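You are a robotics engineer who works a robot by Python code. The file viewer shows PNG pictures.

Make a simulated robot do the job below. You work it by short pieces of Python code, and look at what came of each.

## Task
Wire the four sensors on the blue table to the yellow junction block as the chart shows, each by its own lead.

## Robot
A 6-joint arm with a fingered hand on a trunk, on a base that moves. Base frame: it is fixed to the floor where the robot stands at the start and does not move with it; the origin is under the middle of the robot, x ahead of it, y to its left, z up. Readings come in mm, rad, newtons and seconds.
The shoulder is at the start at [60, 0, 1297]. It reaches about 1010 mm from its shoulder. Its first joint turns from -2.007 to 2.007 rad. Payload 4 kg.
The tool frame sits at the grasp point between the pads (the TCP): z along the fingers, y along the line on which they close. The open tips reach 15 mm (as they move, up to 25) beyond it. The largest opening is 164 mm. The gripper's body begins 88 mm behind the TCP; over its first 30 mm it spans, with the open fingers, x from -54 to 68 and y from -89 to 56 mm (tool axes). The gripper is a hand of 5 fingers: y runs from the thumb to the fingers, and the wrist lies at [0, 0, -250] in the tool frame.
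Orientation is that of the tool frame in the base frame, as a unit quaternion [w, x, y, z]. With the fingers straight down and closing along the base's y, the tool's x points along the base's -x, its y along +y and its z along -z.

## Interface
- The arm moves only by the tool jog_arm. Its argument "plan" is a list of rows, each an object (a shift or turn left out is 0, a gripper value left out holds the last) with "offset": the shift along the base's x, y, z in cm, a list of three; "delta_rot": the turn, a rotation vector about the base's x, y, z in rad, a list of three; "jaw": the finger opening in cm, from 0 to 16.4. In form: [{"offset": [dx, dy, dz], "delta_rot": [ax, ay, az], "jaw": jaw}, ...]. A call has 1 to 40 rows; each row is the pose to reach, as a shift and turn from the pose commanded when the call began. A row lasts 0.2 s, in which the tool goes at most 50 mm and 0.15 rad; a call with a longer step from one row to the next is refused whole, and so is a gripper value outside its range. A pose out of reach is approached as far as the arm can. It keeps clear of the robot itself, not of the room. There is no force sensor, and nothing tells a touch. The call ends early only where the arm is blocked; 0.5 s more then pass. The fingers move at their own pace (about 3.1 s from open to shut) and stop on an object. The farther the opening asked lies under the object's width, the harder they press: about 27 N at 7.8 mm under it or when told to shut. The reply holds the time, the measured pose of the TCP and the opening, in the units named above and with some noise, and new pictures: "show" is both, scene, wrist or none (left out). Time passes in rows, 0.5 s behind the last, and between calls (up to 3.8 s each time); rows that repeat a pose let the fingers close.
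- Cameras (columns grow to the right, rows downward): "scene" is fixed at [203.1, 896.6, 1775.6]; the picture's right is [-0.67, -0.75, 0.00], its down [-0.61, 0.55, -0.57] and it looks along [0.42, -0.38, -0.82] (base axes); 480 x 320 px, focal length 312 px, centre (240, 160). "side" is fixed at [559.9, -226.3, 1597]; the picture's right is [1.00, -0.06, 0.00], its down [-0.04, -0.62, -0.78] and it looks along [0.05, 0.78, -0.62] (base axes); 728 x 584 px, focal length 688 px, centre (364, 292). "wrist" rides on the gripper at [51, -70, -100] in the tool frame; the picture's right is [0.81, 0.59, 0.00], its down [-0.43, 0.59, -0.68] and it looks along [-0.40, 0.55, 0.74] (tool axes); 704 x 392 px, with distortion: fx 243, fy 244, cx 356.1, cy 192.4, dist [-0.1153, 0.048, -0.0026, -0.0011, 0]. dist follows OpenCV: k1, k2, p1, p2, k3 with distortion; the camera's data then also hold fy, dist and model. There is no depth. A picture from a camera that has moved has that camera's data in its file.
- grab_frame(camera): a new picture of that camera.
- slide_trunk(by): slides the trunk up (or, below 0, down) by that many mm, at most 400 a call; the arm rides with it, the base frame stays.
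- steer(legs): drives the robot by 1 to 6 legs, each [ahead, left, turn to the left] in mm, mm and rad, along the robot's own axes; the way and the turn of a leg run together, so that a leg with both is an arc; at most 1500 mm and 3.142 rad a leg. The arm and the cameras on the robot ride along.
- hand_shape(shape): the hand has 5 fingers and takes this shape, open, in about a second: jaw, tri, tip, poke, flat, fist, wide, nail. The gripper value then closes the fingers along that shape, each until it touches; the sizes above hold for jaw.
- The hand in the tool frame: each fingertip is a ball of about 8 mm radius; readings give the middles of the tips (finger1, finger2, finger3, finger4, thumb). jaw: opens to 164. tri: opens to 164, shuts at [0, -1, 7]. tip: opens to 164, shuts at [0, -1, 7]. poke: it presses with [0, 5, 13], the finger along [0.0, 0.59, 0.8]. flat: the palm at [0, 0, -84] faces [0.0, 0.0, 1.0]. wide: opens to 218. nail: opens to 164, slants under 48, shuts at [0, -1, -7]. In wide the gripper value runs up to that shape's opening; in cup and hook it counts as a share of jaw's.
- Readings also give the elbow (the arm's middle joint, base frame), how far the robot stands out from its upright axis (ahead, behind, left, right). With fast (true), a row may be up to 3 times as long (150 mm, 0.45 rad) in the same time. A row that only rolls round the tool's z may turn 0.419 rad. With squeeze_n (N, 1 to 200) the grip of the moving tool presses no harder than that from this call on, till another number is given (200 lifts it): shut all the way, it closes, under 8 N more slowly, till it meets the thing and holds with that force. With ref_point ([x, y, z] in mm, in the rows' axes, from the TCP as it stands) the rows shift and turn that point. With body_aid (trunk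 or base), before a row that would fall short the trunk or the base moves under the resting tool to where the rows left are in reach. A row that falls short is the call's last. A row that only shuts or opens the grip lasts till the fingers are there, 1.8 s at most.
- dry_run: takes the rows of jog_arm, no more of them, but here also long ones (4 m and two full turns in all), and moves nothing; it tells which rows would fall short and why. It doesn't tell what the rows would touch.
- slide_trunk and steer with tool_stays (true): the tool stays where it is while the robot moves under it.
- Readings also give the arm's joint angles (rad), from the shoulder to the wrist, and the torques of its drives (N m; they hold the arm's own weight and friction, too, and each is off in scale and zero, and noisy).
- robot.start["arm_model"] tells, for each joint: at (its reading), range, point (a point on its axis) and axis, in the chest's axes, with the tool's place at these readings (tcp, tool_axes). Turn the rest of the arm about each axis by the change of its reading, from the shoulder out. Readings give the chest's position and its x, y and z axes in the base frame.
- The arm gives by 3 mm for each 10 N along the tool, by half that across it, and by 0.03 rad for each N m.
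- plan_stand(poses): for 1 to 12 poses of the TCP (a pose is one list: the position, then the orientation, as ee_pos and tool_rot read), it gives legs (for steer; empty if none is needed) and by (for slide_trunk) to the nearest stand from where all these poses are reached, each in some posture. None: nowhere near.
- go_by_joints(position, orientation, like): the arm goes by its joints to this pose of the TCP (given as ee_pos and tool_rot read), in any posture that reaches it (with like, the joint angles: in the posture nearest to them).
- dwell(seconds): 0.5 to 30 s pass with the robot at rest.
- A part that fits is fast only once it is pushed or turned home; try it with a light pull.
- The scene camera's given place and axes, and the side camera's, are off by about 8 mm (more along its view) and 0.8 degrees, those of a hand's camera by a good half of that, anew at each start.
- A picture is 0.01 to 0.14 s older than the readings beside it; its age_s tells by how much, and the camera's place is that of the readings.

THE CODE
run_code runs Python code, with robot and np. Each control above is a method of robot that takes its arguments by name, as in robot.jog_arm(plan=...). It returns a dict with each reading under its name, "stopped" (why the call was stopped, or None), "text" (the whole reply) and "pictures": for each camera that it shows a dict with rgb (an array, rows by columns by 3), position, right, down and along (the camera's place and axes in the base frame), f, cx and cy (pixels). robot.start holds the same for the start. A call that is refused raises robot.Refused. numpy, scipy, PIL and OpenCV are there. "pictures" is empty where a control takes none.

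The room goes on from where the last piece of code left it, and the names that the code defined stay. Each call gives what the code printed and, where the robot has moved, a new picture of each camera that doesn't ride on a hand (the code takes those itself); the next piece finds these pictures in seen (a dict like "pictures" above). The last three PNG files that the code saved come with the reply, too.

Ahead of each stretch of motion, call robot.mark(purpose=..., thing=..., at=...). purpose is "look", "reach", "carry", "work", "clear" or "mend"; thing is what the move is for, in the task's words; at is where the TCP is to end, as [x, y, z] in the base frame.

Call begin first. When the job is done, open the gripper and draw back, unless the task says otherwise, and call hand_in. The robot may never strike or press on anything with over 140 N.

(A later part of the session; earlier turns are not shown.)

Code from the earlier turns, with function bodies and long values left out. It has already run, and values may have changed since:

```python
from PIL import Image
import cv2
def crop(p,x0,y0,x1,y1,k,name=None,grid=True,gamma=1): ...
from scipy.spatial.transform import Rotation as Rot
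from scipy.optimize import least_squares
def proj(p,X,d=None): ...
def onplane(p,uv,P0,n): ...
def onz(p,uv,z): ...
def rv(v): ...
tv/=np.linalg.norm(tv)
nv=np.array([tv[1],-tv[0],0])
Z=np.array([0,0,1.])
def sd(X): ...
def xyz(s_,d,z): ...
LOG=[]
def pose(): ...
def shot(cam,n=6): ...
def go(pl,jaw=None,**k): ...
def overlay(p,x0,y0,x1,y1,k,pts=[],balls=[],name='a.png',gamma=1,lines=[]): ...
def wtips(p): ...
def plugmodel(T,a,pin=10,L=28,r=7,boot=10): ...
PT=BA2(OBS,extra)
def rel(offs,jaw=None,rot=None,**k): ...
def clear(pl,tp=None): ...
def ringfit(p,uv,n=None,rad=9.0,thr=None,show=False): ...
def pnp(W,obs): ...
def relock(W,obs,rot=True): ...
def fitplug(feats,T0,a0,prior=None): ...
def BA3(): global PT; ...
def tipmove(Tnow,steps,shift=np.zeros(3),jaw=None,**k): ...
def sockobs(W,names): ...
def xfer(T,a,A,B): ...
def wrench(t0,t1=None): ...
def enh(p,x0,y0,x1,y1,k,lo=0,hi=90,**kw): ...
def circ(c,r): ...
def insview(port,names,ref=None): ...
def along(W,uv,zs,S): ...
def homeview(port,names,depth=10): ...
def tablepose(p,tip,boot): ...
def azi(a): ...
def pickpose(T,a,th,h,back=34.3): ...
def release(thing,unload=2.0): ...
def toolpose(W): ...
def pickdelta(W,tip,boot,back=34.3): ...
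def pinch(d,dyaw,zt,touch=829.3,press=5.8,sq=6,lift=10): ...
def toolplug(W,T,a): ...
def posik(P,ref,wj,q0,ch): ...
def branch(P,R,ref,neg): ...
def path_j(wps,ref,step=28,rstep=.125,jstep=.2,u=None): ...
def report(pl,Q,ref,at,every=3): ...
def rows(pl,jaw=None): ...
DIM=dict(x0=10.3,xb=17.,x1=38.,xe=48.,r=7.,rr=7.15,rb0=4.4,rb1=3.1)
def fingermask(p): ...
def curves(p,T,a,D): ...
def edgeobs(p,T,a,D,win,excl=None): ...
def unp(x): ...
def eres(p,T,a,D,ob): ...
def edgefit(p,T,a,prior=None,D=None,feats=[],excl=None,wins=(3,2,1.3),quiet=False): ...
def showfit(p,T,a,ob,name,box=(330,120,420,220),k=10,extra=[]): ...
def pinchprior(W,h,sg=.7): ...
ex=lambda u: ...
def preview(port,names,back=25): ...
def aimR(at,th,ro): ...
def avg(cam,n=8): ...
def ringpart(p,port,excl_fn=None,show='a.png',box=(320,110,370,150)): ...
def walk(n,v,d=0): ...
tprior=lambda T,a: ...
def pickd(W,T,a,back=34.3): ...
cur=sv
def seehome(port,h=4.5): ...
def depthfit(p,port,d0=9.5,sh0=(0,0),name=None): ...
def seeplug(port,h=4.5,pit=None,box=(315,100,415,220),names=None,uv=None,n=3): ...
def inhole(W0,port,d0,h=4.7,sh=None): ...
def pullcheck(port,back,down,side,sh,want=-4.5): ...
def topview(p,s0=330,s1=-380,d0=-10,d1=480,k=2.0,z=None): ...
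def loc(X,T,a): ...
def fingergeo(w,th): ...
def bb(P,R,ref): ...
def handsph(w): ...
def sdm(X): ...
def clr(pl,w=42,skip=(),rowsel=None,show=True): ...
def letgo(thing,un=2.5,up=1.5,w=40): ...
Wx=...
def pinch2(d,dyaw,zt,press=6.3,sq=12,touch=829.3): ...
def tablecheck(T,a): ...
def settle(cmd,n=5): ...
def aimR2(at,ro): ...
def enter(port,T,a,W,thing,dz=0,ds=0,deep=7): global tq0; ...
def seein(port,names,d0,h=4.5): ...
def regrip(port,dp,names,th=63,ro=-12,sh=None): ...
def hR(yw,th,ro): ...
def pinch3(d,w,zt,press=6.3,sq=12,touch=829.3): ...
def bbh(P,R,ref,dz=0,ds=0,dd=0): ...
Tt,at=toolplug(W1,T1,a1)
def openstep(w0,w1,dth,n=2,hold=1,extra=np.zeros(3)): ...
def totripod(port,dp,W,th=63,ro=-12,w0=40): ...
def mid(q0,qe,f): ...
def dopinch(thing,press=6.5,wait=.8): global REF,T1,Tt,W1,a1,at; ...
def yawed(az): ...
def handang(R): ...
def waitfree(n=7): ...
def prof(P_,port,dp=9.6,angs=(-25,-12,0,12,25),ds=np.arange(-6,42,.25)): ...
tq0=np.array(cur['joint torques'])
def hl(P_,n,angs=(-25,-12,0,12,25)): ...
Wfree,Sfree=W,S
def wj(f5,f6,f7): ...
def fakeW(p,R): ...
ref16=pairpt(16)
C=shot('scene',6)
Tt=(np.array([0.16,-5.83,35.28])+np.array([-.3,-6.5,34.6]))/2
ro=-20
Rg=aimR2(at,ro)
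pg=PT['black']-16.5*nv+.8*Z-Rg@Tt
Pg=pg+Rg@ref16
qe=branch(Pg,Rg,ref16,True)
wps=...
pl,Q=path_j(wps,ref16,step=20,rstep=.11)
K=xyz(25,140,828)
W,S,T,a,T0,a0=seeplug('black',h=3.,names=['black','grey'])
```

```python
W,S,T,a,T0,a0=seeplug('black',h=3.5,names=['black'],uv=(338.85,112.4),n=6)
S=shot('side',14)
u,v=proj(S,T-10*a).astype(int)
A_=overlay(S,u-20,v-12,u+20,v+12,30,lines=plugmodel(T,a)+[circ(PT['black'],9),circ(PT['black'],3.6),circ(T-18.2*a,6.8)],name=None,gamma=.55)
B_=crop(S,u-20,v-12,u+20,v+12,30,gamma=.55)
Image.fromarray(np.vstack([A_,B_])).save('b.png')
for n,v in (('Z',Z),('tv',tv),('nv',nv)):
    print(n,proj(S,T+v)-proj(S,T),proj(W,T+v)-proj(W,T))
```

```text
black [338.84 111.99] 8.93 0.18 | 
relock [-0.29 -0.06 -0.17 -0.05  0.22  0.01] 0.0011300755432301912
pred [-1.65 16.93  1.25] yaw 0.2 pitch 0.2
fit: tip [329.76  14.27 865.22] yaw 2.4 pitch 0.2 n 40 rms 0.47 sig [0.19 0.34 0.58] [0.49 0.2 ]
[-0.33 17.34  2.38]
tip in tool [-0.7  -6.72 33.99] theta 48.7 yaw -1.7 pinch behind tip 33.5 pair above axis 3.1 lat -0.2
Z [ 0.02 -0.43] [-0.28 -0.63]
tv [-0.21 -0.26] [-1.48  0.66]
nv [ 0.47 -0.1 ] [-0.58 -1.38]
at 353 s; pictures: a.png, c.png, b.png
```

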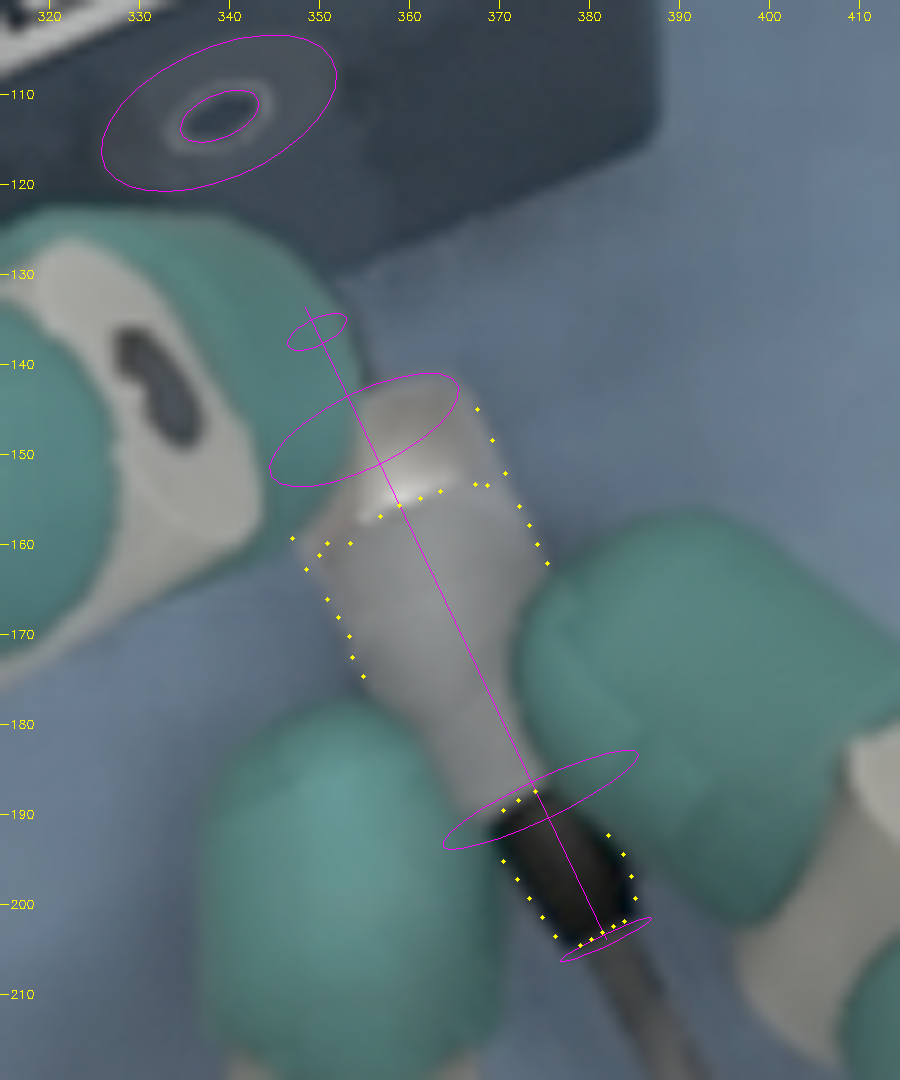

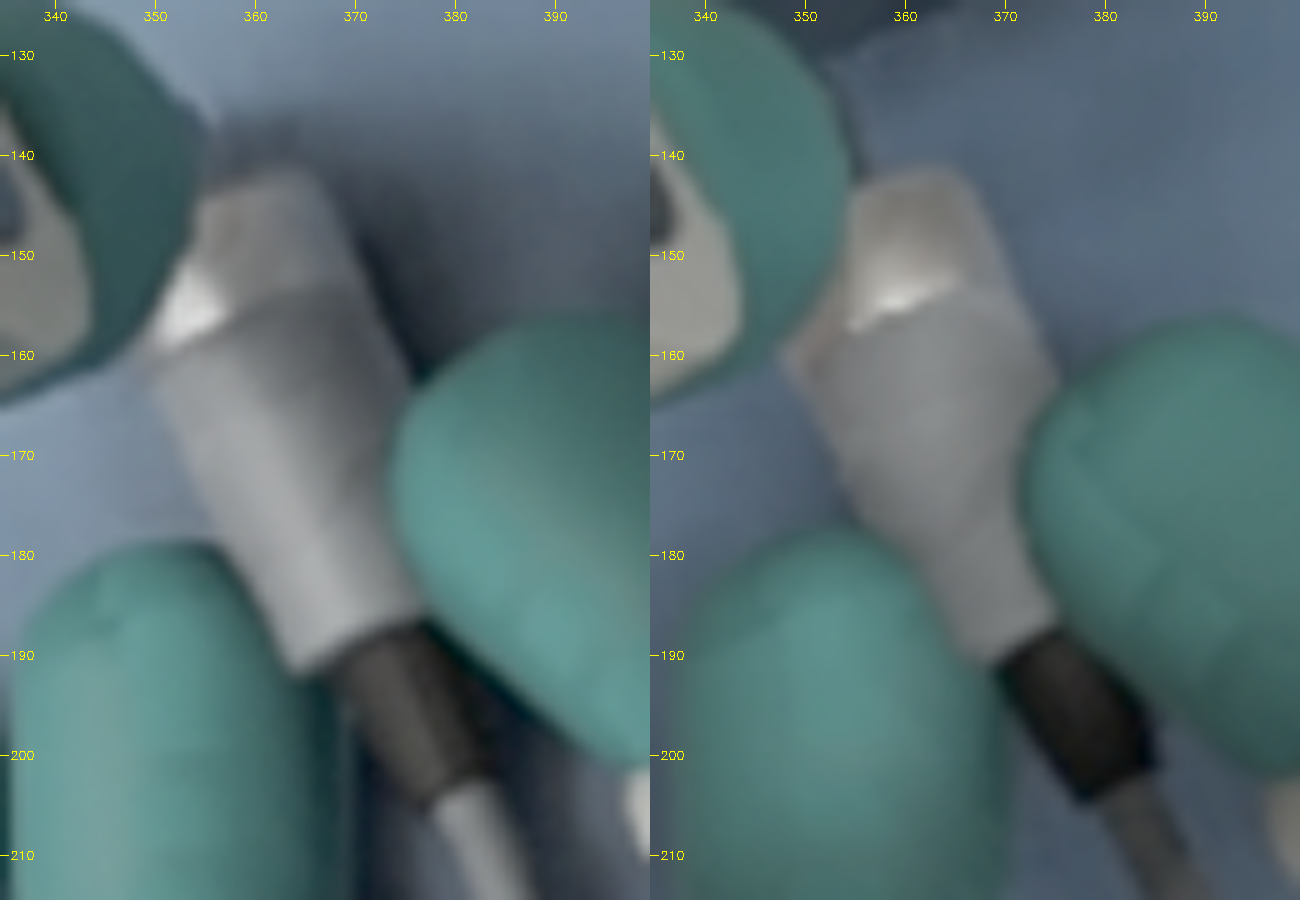

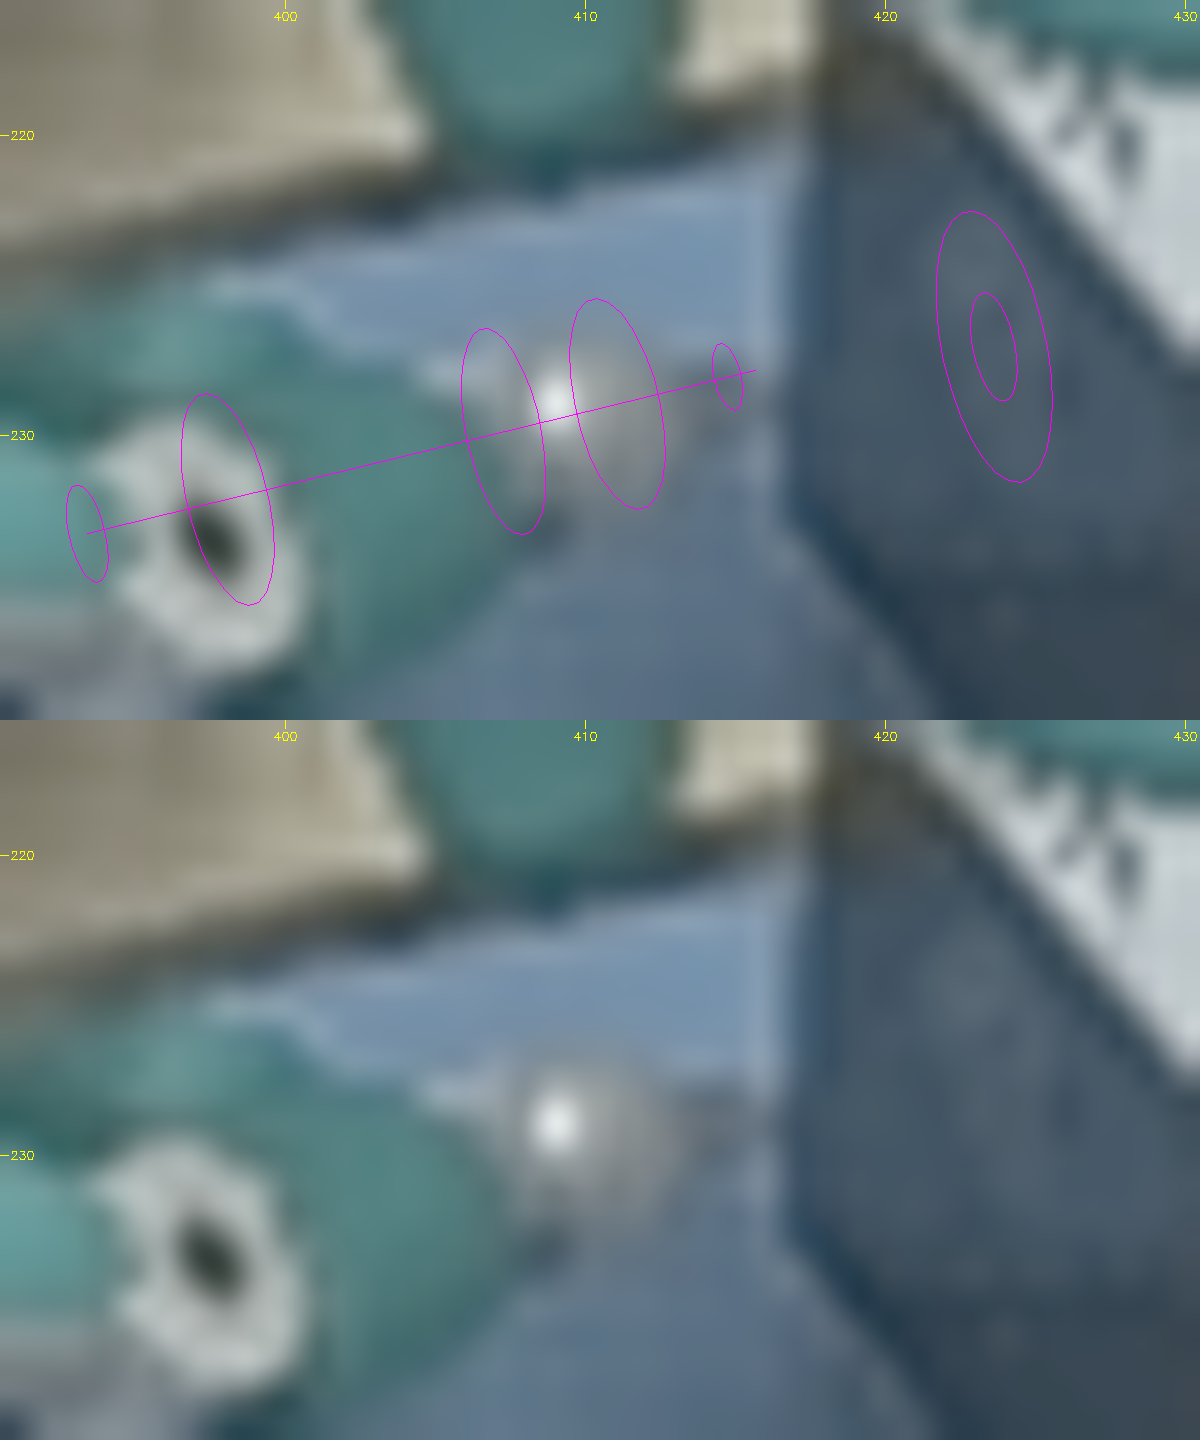

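```python
T=T-1.15*Z+.53*nv
a=a+np.cross(a,Z)*np.radians(.4);a/=np.linalg.norm(a)
enter('black',T,a,W,'grey lead plug into LIGHT BEAM',dz=.3)
W,S,dp=seein('black',None,5.)
print([ (sd(x)-sd(PT['black'])).round(1) for x in wtips(W)])
```

```text
t 354.4 stopped None tcp [727.9 897.7 881.2] sd [337.01  23.41 881.2 ] w 16.5 q [-49.  70.   0.  55. 114. -52.  83.] 
 tips [[113.2, -35.9, -11.5], [10.7, 13.9, 7.0], [-10.5, 14.5, 6.4], [-106.2, -34.0, -4.8], [-0.2, -16.6, 6.4]] 
 torq [2.17, -32.73, 0.72, -12.55, -1.89, -0.07, -0.15]
force by hand: push 7.6 left 0.8 up 0.3
pair [ 1.8 30.9  4.2]
black depth 5.0 shift [1.86 1.18] n 4 0 rms 0.2
relock [ 0.74  0.92  0.38  0.57 -0.51  0.15] 0.0036761595622465393
pair by picture [ 2.24 28.48  4.65]
[array([-88.1,  13.6,  89.3]), array([-8.2, 30.7,  7.8]), array([11.8, 31.1,  0.6]), array([116.1,   5.3,   9.4]), array([ 9.6, 10.7, 26.1])]
at 354 s; pictures: scene, side, a.png, b.png
```

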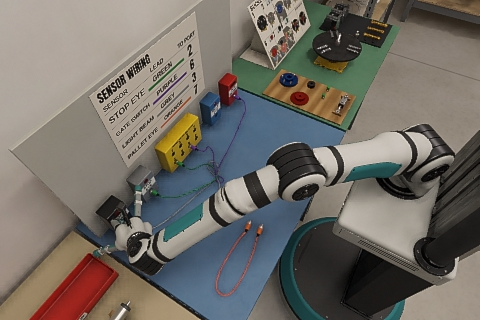

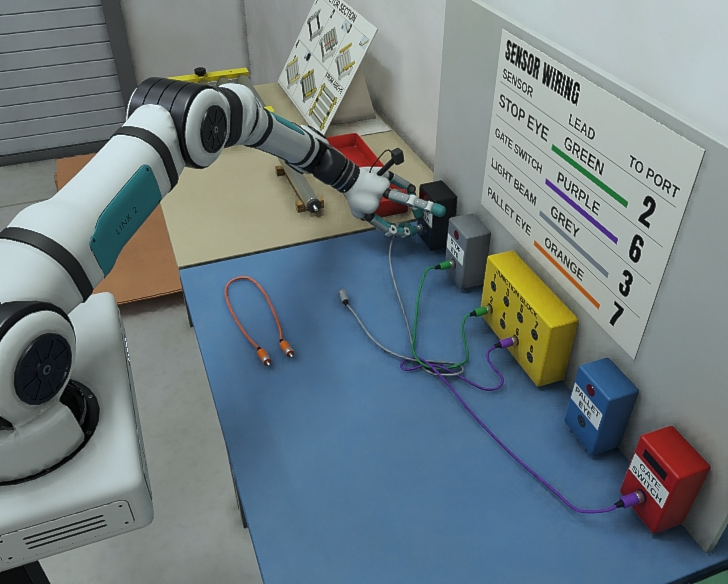

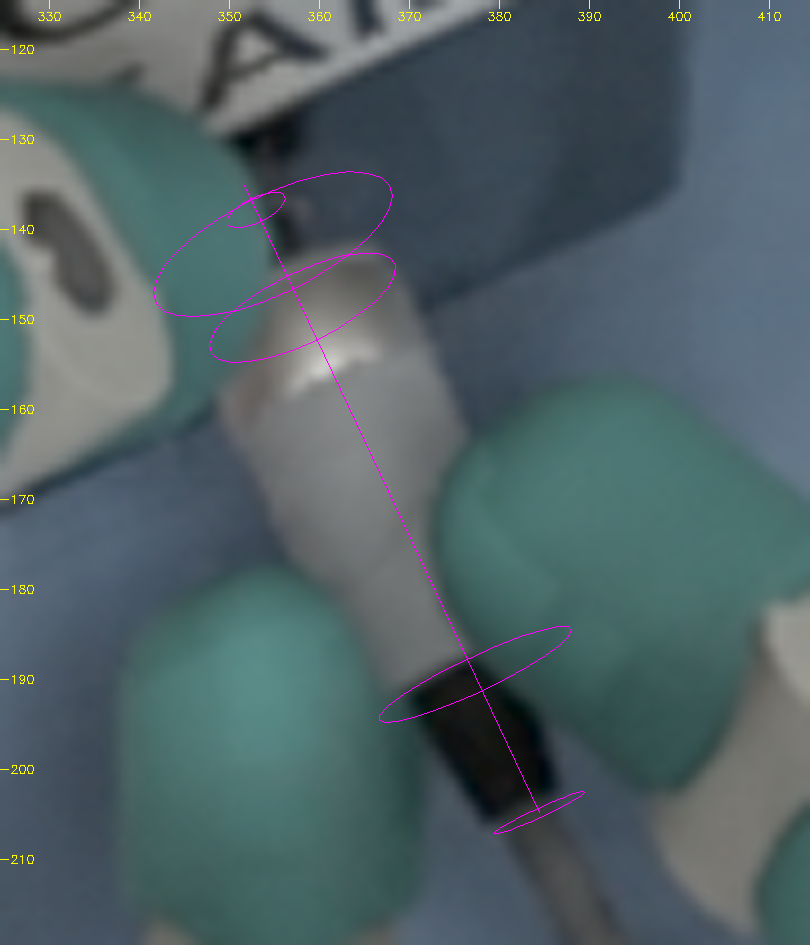

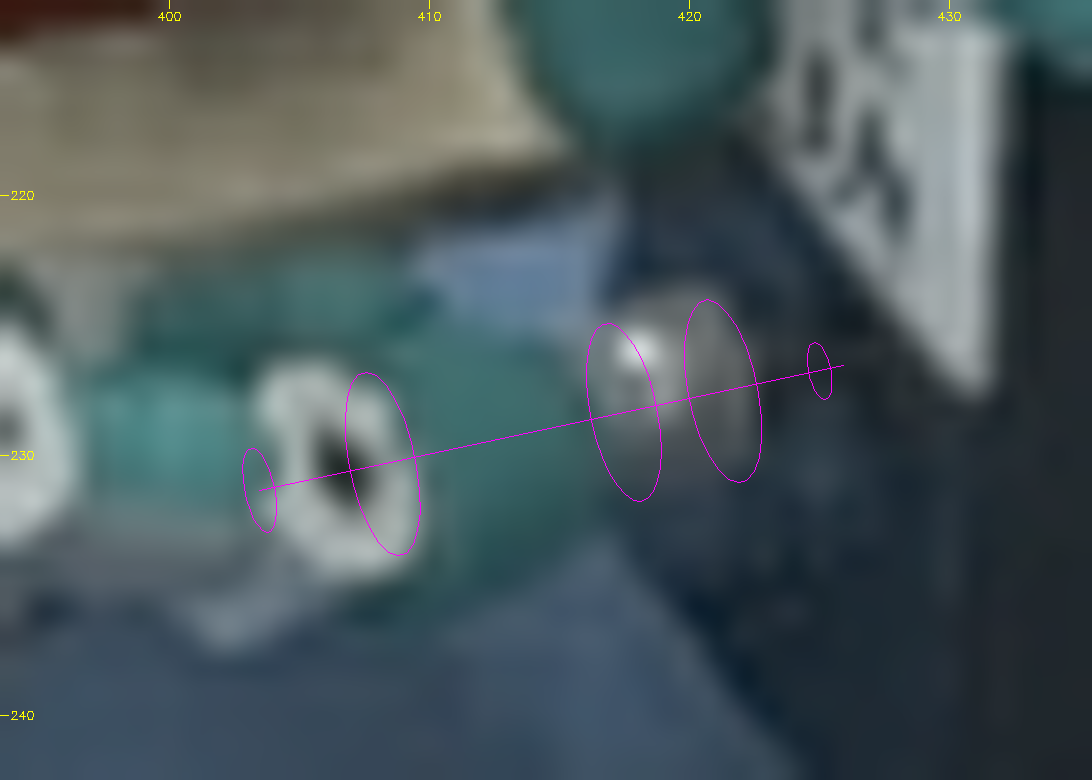

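```python
Wk1=shot('wrist',6)
rel([2.5*nv-.3*tv+.2*Z,5*nv-.5*tv+.5*Z,7*nv-.6*tv+.7*Z]);wrench(tq0)
def seeblack(d0,port='black',sh=None):
    W=shot('wrist',6);S=shot('side',8);H=PT[port]+d0*nv
    overlay(W,325,115,415,220,9,lines=plugmodel(H,nv)+[circ(PT[port],9),circ(H-18.2*nv,6.8)],name='a.png',gamma=.5)
    u,v=proj(S,H-18*nv).astype(int)
    Image.fromarray(np.vstack([overlay(S,u-16,v-9,u+16,v+9,30,lines=plugmodel(H,nv)+[circ(H-18.2*nv,6.8)],name=None,gamma=.55),crop(S,u-16,v-9,u+16,v+9,30,gamma=.55)])).save('b.png')
    print([ (sd(x)-sd(PT[port])).round(1) for x in wtips(W)]);return W,S
W,S=seeblack(8.)
```

```text
t 355.5 stopped None tcp [731.8 898.6 881.6] sd [336.74  19.41 881.6 ] w 16.6 q [-48.  71.   0.  54. 115. -52.  82.] 
 tips [[113.2, -35.9, -11.5], [10.7, 13.9, 7.0], [-9.4, 14.5, 7.1], [-106.2, -34.0, -4.8], [0.0, -13.1, 5.2]] 
 torq [4.84, -33.95, 0.77, -13.0, -2.73, -0.09, -0.02]
force by hand: push 12.8 left 0.2 up 0.5
[array([-88.4,   9.2,  89.7]), array([-8.5, 26.7,  8.2]), array([10.3, 26.7,  0.9]), array([115.9,   1.7,   9.8]), array([ 8.6,  9.9, 24.8])]
at 356 s; pictures: scene, side, a.png, b.png
```

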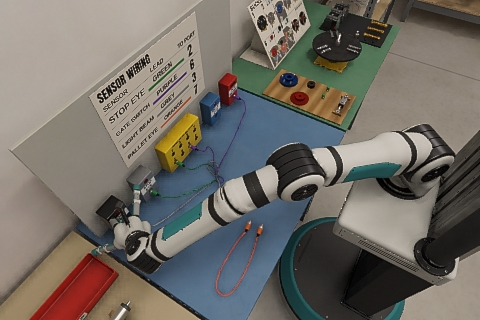

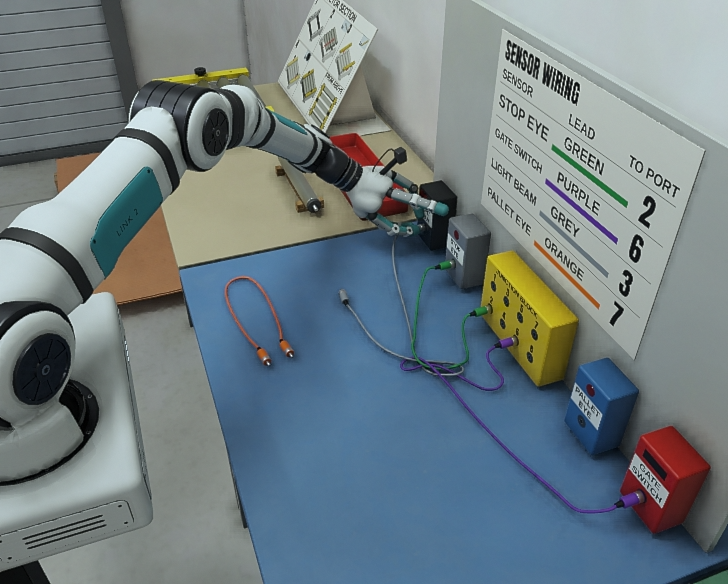

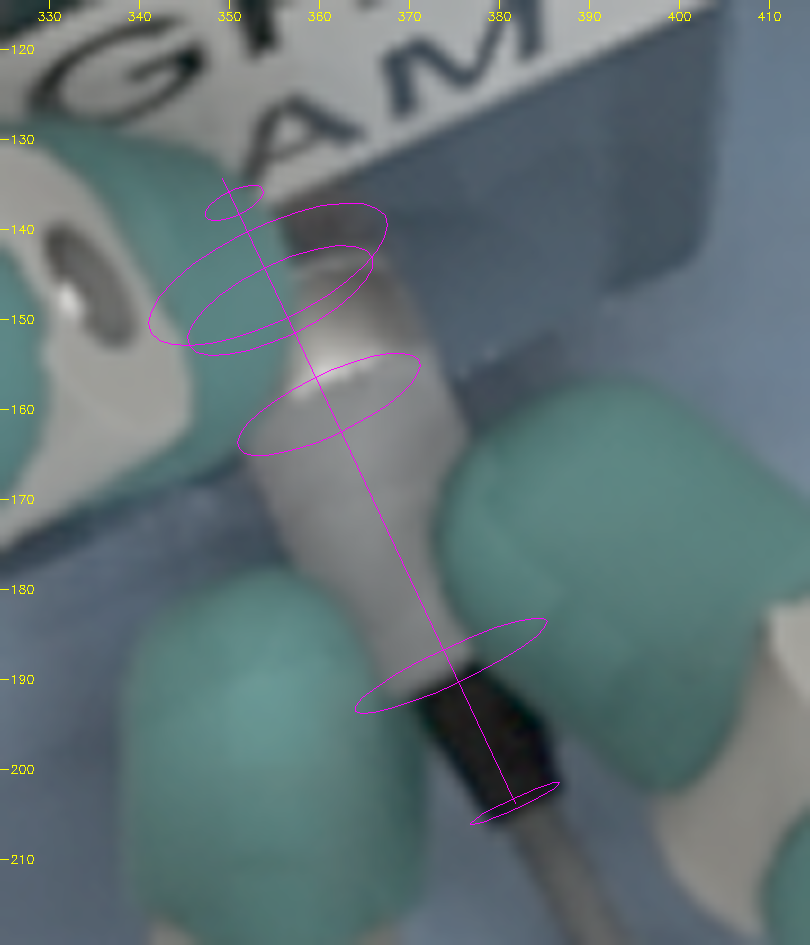

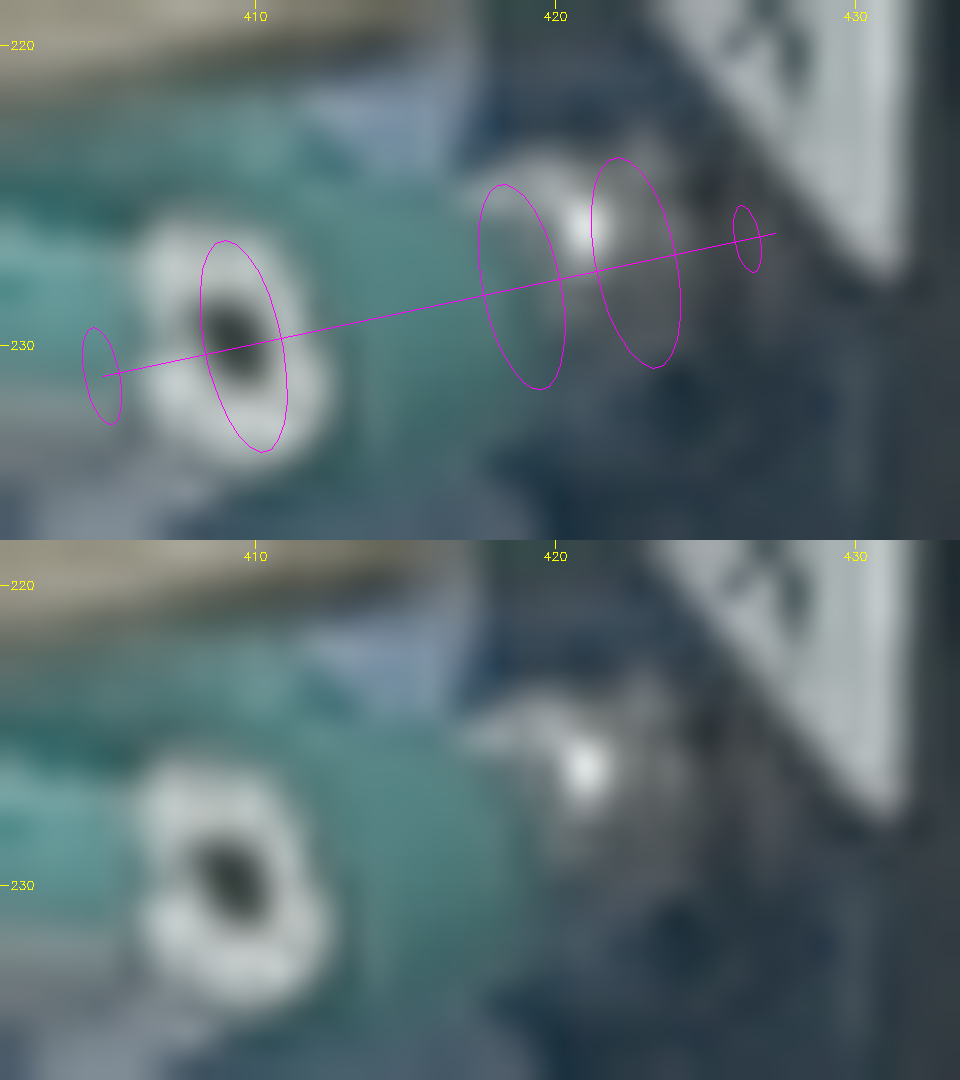

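```python
def facemap(P_,port,s0=40,z0=-20,z1=60,k=10,dd=0):
    g=np.arange(s0,-s0,-1/k);h=np.arange(z1,z0,-1/k);A,B=np.meshgrid(g,h)
    X=PT[port]-dd*nv+A.reshape(-1,1)*tv+B.reshape(-1,1)*Z;U=proj(P_,X).astype(np.float32)
    im=cv2.remap(P_['rgb'],U[:,0].reshape(A.shape),U[:,1].reshape(A.shape),cv2.INTER_CUBIC);im=(255*(im/255.)**.55).astype(np.uint8)
    for z in range(z0,z1,5): y=int((z1-z)*k);cv2.line(im,(0,y),(12,y),(255,255,0));cv2.putText(im,str(z),(14,y+4),0,.4,(255,255,0))
    an=np.linspace(0,6.3,50);cv2.polylines(im,[np.c_[(s0+9*np.cos(an))*k,(z1+9*np.sin(an))*k].astype(np.int32)],False,(255,0,255))
    return im
dp_,cc,sh=depthfit(Wfree,'red',d0=8.3);Wr_=relock(Wfree,{'red':proj(Wfree,PT['red'])+sh})
Image.fromarray(np.hstack([facemap(Wr_,'red',k=8),facemap(W,'black',k=8)])).save('a.png')
r=[r for r in LOG if abs(r['time_s']-352.7)<.05][0]
p_=np.array(r['ee_pos']);q_=r['tool_rot'];R_=Rot.from_quat([q_[1],q_[2],q_[3],q_[0]]).as_matrix()
V=relock(fakeW(p_,R_),{'black':np.array([338.85,112.4])})
for uv in((257,92.5),(285,122),(384.5,77),(388,115)): print(sd(onplane(V,uv,PT['black'],nv))-sd(PT['black']))
```

```text
red depth 8.09 shift [-0.95 -1.7 ] n 21 15 rms 0.15
relock [-0.73 -0.43 -0.63 -0.33  0.56 -0.  ] 0.0030388439590467446
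relock [ 0.85 -0.14  0.44 -0.04 -0.63 -0.13] 0.0034061709374952898
[31.18  0.   47.85]
[31.45 -0.   15.79]
[-32.56  -0.    15.63]
[-33.73   0.   -33.11]
at 356 s; pictures: a.png
```

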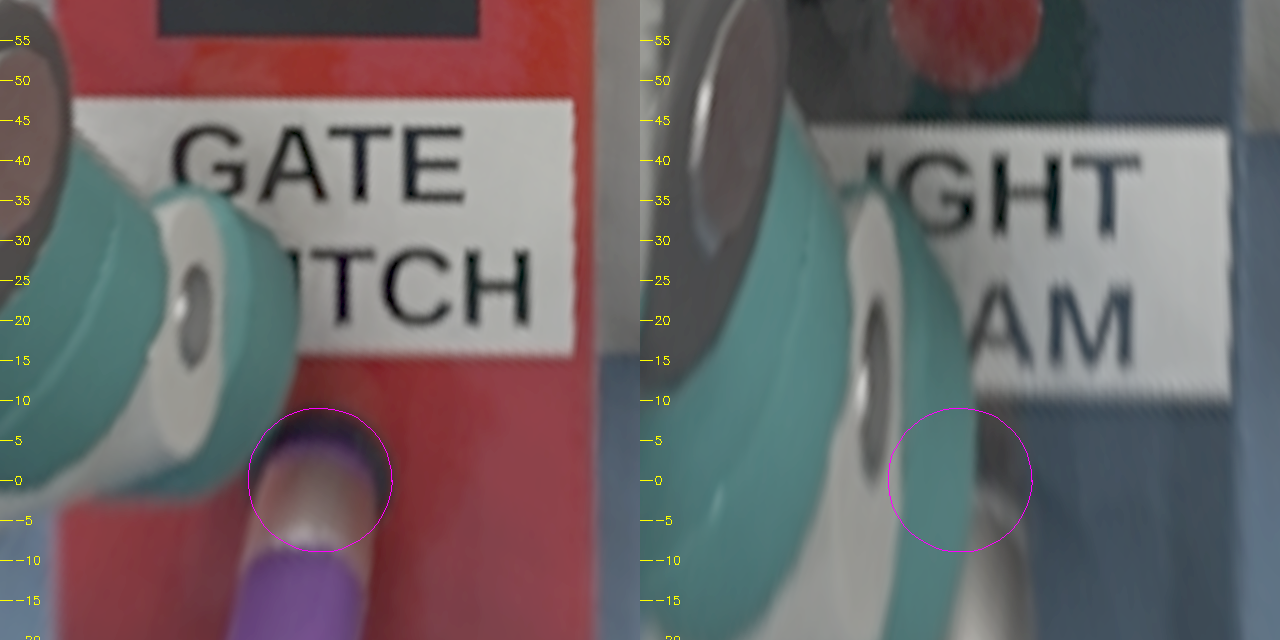

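```python
def labeledges(P_,port,srange=(-14,-29),zr=(20,44),left=False):
    g=P_['rgb'].astype(np.float32).min(2);out=[]
    def find(O,dirv,along,ts,w=8):
        rr=np.arange(-w,w,.1);res=[]
        for t in ts:
            U=proj(P_,O+t*along+np.outer(rr,dirv)).astype(np.float32);v=cv2.remap(g,U[None,:,0],U[None,:,1],cv2.INTER_LINEAR)[0]
            hi=np.percentile(v,90);lo=np.percentile(v[-30:],50);i=np.where(v>(hi+lo)/2)[0].max();res.append(U[i])
        return np.array(res)
    ss=np.linspace(*srange,6)
    out+=[(u,Z,47.8) for u in find(PT[port]+47.8*Z,Z,tv,ss)]+[(u,Z,15.7) for u in find(PT[port]+15.7*Z,-Z,tv,ss)]
    out+=[(u,tv,-31.8) for u in find(PT[port]-31.8*tv,-tv,Z,np.linspace(*zr,6),w=4.5)]
    return out
def labellock(W,port,**k):
    ed=labeledges(W,port,**k)
    def mk(x):
        V=dict(W);Rr=rv(x[3:]*1e-3);V['position']=np.array(W['position'])+x[:3]
        for k_ in('right','down','along'): V[k_]=Rr@np.array(W[k_])
        return V
    o=least_squares(lambda x:np.r_[[((onplane(mk(x),u,PT[port],nv)-PT[port])@ax-c)/.25 for u,ax,c in ed],x[:3]/2.,x[3:]/4.],np.zeros(6),loss='soft_l1')
    print('labellock fwd,left,up',round(o.x[:3]@nv,2),round(o.x[:3]@tv,2),round(o.x[2],2),o.x[3:],'res',np.median(np.abs(o.fun[:-6]))*.25);V=mk(o.x);V['shift']=o.x[:3];return V
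def seelab(port,d0,W=None,**k):
    W=W or shot('wrist',6);V=labellock(W,port,**k)
    T,a,ob=edgefit(V,PT[port]+d0*nv,nv,prior=lambda T,a:np.r_[(sd(T)-sd(PT[port]))[[0,2]]/[.4,.1],a[2]/.003],wins=(4,2,1.3))
    dp=-(sd(T)-sd(PT[port]))[1];print('depth',round(dp,2))
    showfit(V,T,a,ob,'a.png',box=(325,115,415,220),k=9,extra=[circ(PT[port],9)]);return V,dp
ch_=DIM['chroma'];DIM['chroma']=1
seelab('red',8.5,Wfree);seelab('grey',9.5,Wx);DIM['chroma']=ch_
seelab('black',5,Wk1)
V,dp=seelab('black',9.5,W)
```

```text
labellock fwd,left,up -1.85 -0.44 0.57 [-0.39  0.95  0.31] res 0.017397131204333505
fit: tip [-330.01   -6.52  865.46] yaw -0.5 pitch 0.1 n 63 rms 0.39 sig [0.28 0.24 0.53] [0.35 0.18]
depth 5.63
labellock fwd,left,up -2.24 -0.7 1.1 [-0.27  0.87  0.  ] res 0.03594626750752994
fit: tip [199.74 -11.54 863.14] yaw -0.7 pitch 0.1 n 39 rms 0.33 sig [0.2  0.23 0.24] [0.32 0.2 ]
depth 8.64
labellock fwd,left,up -0.88 0.19 0.92 [-1.04  1.14  1.  ] res 0.08092382885536686
fit: tip [329.88  -6.73 862.95] yaw -0.5 pitch -0.1 n 41 rms 0.72 sig [0.13 0.3  0.19] [0.44 0.18]
depth 3.65
labellock fwd,left,up 1.2 0.66 1.58 [ 0.2  -0.32  2.45] res 0.11626588731040499
fit: tip [329.97 -11.45 862.87] yaw -0.3 pitch -0.0 n 35 rms 0.65 sig [0.12 0.3  0.11] [0.43 0.18]
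depth 8.37
at 356 s; pictures: a.png
```

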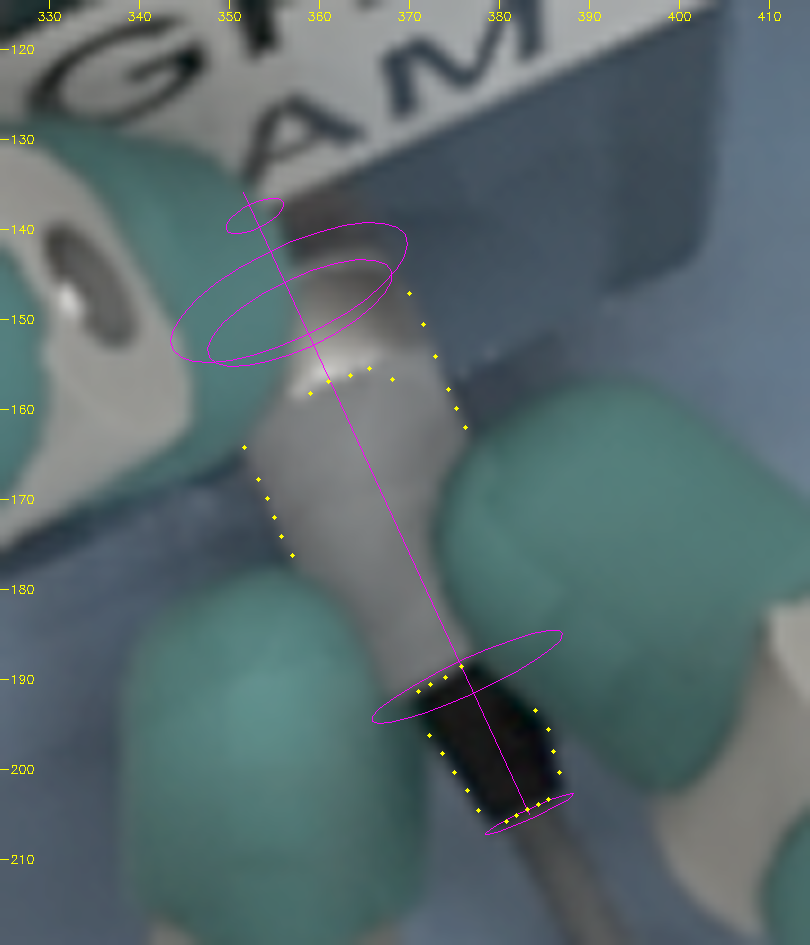

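```python
rel([1.8*nv+.2*Z,3.2*nv+.3*Z]);wrench(tq0)
W,S=seeblack(9.6)
V,dp=seelab('black',9,W);Wk2=W
```

```text
t 356.4 stopped None tcp [732.3 898.9 882. ] sd [336.88  18.85 882.  ] w 16.5 q [-48.  71.   0.  53. 115. -52.  81.] 
 tips [[113.2, -35.9, -11.5], [10.7, 13.9, 7.0], [-9.4, 14.5, 7.1], [-106.2, -34.0, -4.8], [0.0, -13.1, 5.2]] 
 torq [6.53, -35.51, 0.72, -14.98, -3.44, 0.15, -0.04]
force by hand: push 17.1 left 0.7 up 1.4
[array([-88.3,   8.9,  90.1]), array([-8.3, 26.2,  8.6]), array([10.4, 26.1,  1.3]), array([116. ,   0.8,  10.2]), array([ 8.7,  9.3, 25.2])]
labellock fwd,left,up -0.39 0.01 0.22 [-0.91  0.29  1.57] res 0.059592283838400206
fit: tip [329.6  -12.41 862.9 ] yaw -1.0 pitch -0.1 n 35 rms 0.41 sig [0.12 0.29 0.13] [0.42 0.18]
depth 9.34
at 356 s; pictures: scene, side, b.png, a.png
```

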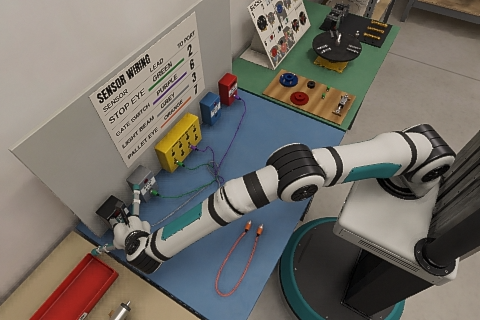

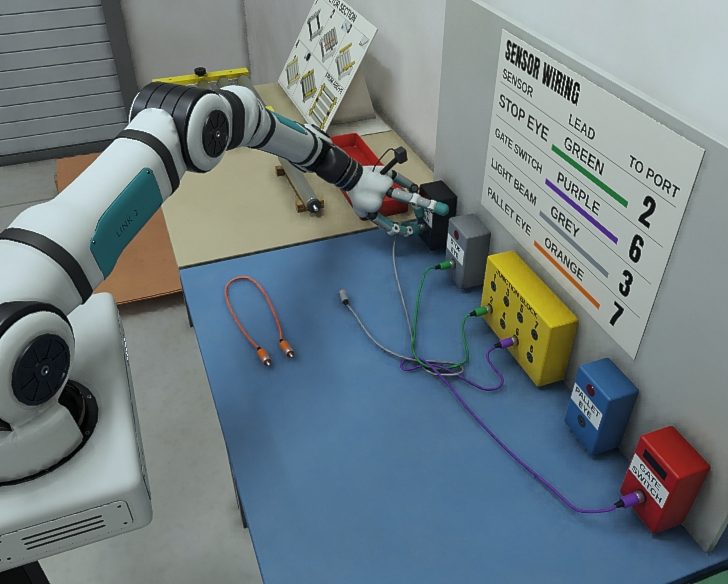

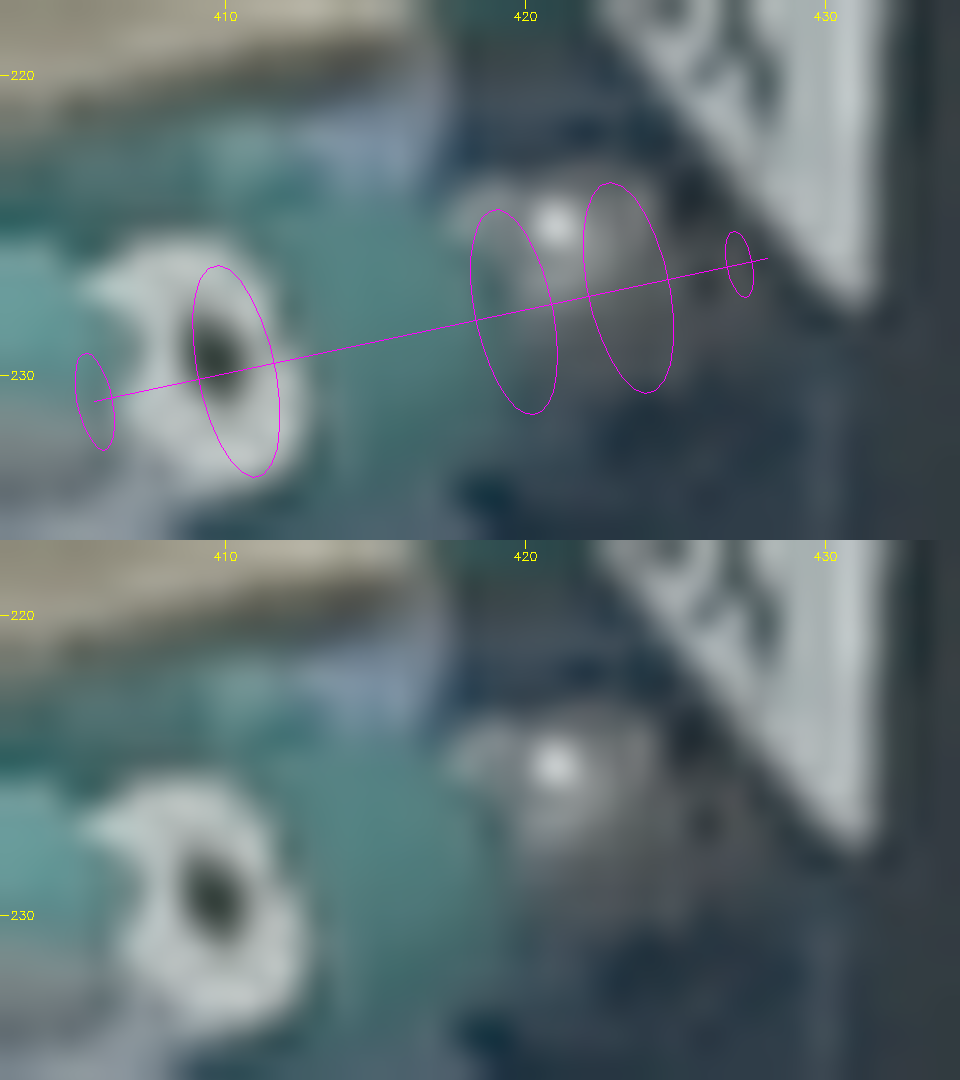

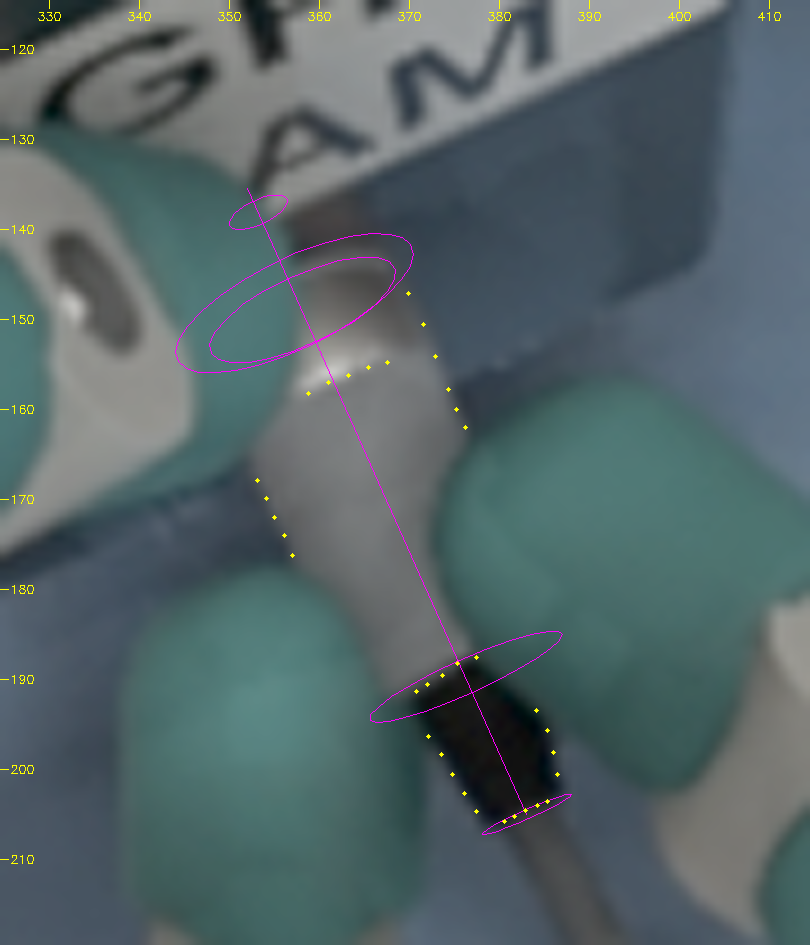

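```python
rel([1.6*nv-.3*Z,3*nv-.5*Z]);wrench(tq0)
W,S=seeblack(9.6)
V,dp=seelab('black',9,W);Wk3=W
Image.fromarray(np.hstack([crop(P_,340,130,400,215,10,gamma=.5) for P_ in (Wk2,Wk3)])).save('c.png')
```

```text
t 357.3 stopped None tcp [734.2 899.9 883.1] sd [337.28  16.74 883.1 ] w 15.8 q [-48.  71.   0.  53. 116. -52.  81.] 
 tips [[113.2, -35.9, -11.5], [10.7, 13.9, 7.0], [-9.4, 14.5, 7.1], [-106.2, -34.0, -4.8], [0.0, -13.1, 5.2]] 
 torq [9.28, -36.09, 0.51, -17.28, -4.49, 0.96, -0.06]
force by hand: push 25.7 left 2.5 up 0.3
[array([-87.7,   6.9,  91.4]), array([-7.9, 24.1,  9.8]), array([10.8, 24. ,  2.4]), array([116.4,  -1.5,  11. ]), array([ 9.1,  7.2, 26.3])]
labellock fwd,left,up -0.37 -0.07 0.12 [-0.8   0.17  1.48] res 0.06582641388546051
fit: tip [330.36 -12.6  862.89] yaw -0.0 pitch -0.0 n 30 rms 0.5 sig [0.13 0.35 0.12] [0.5  0.18]
depth 9.52
at 357 s; pictures: scene, side, b.png, a.png, c.png
```

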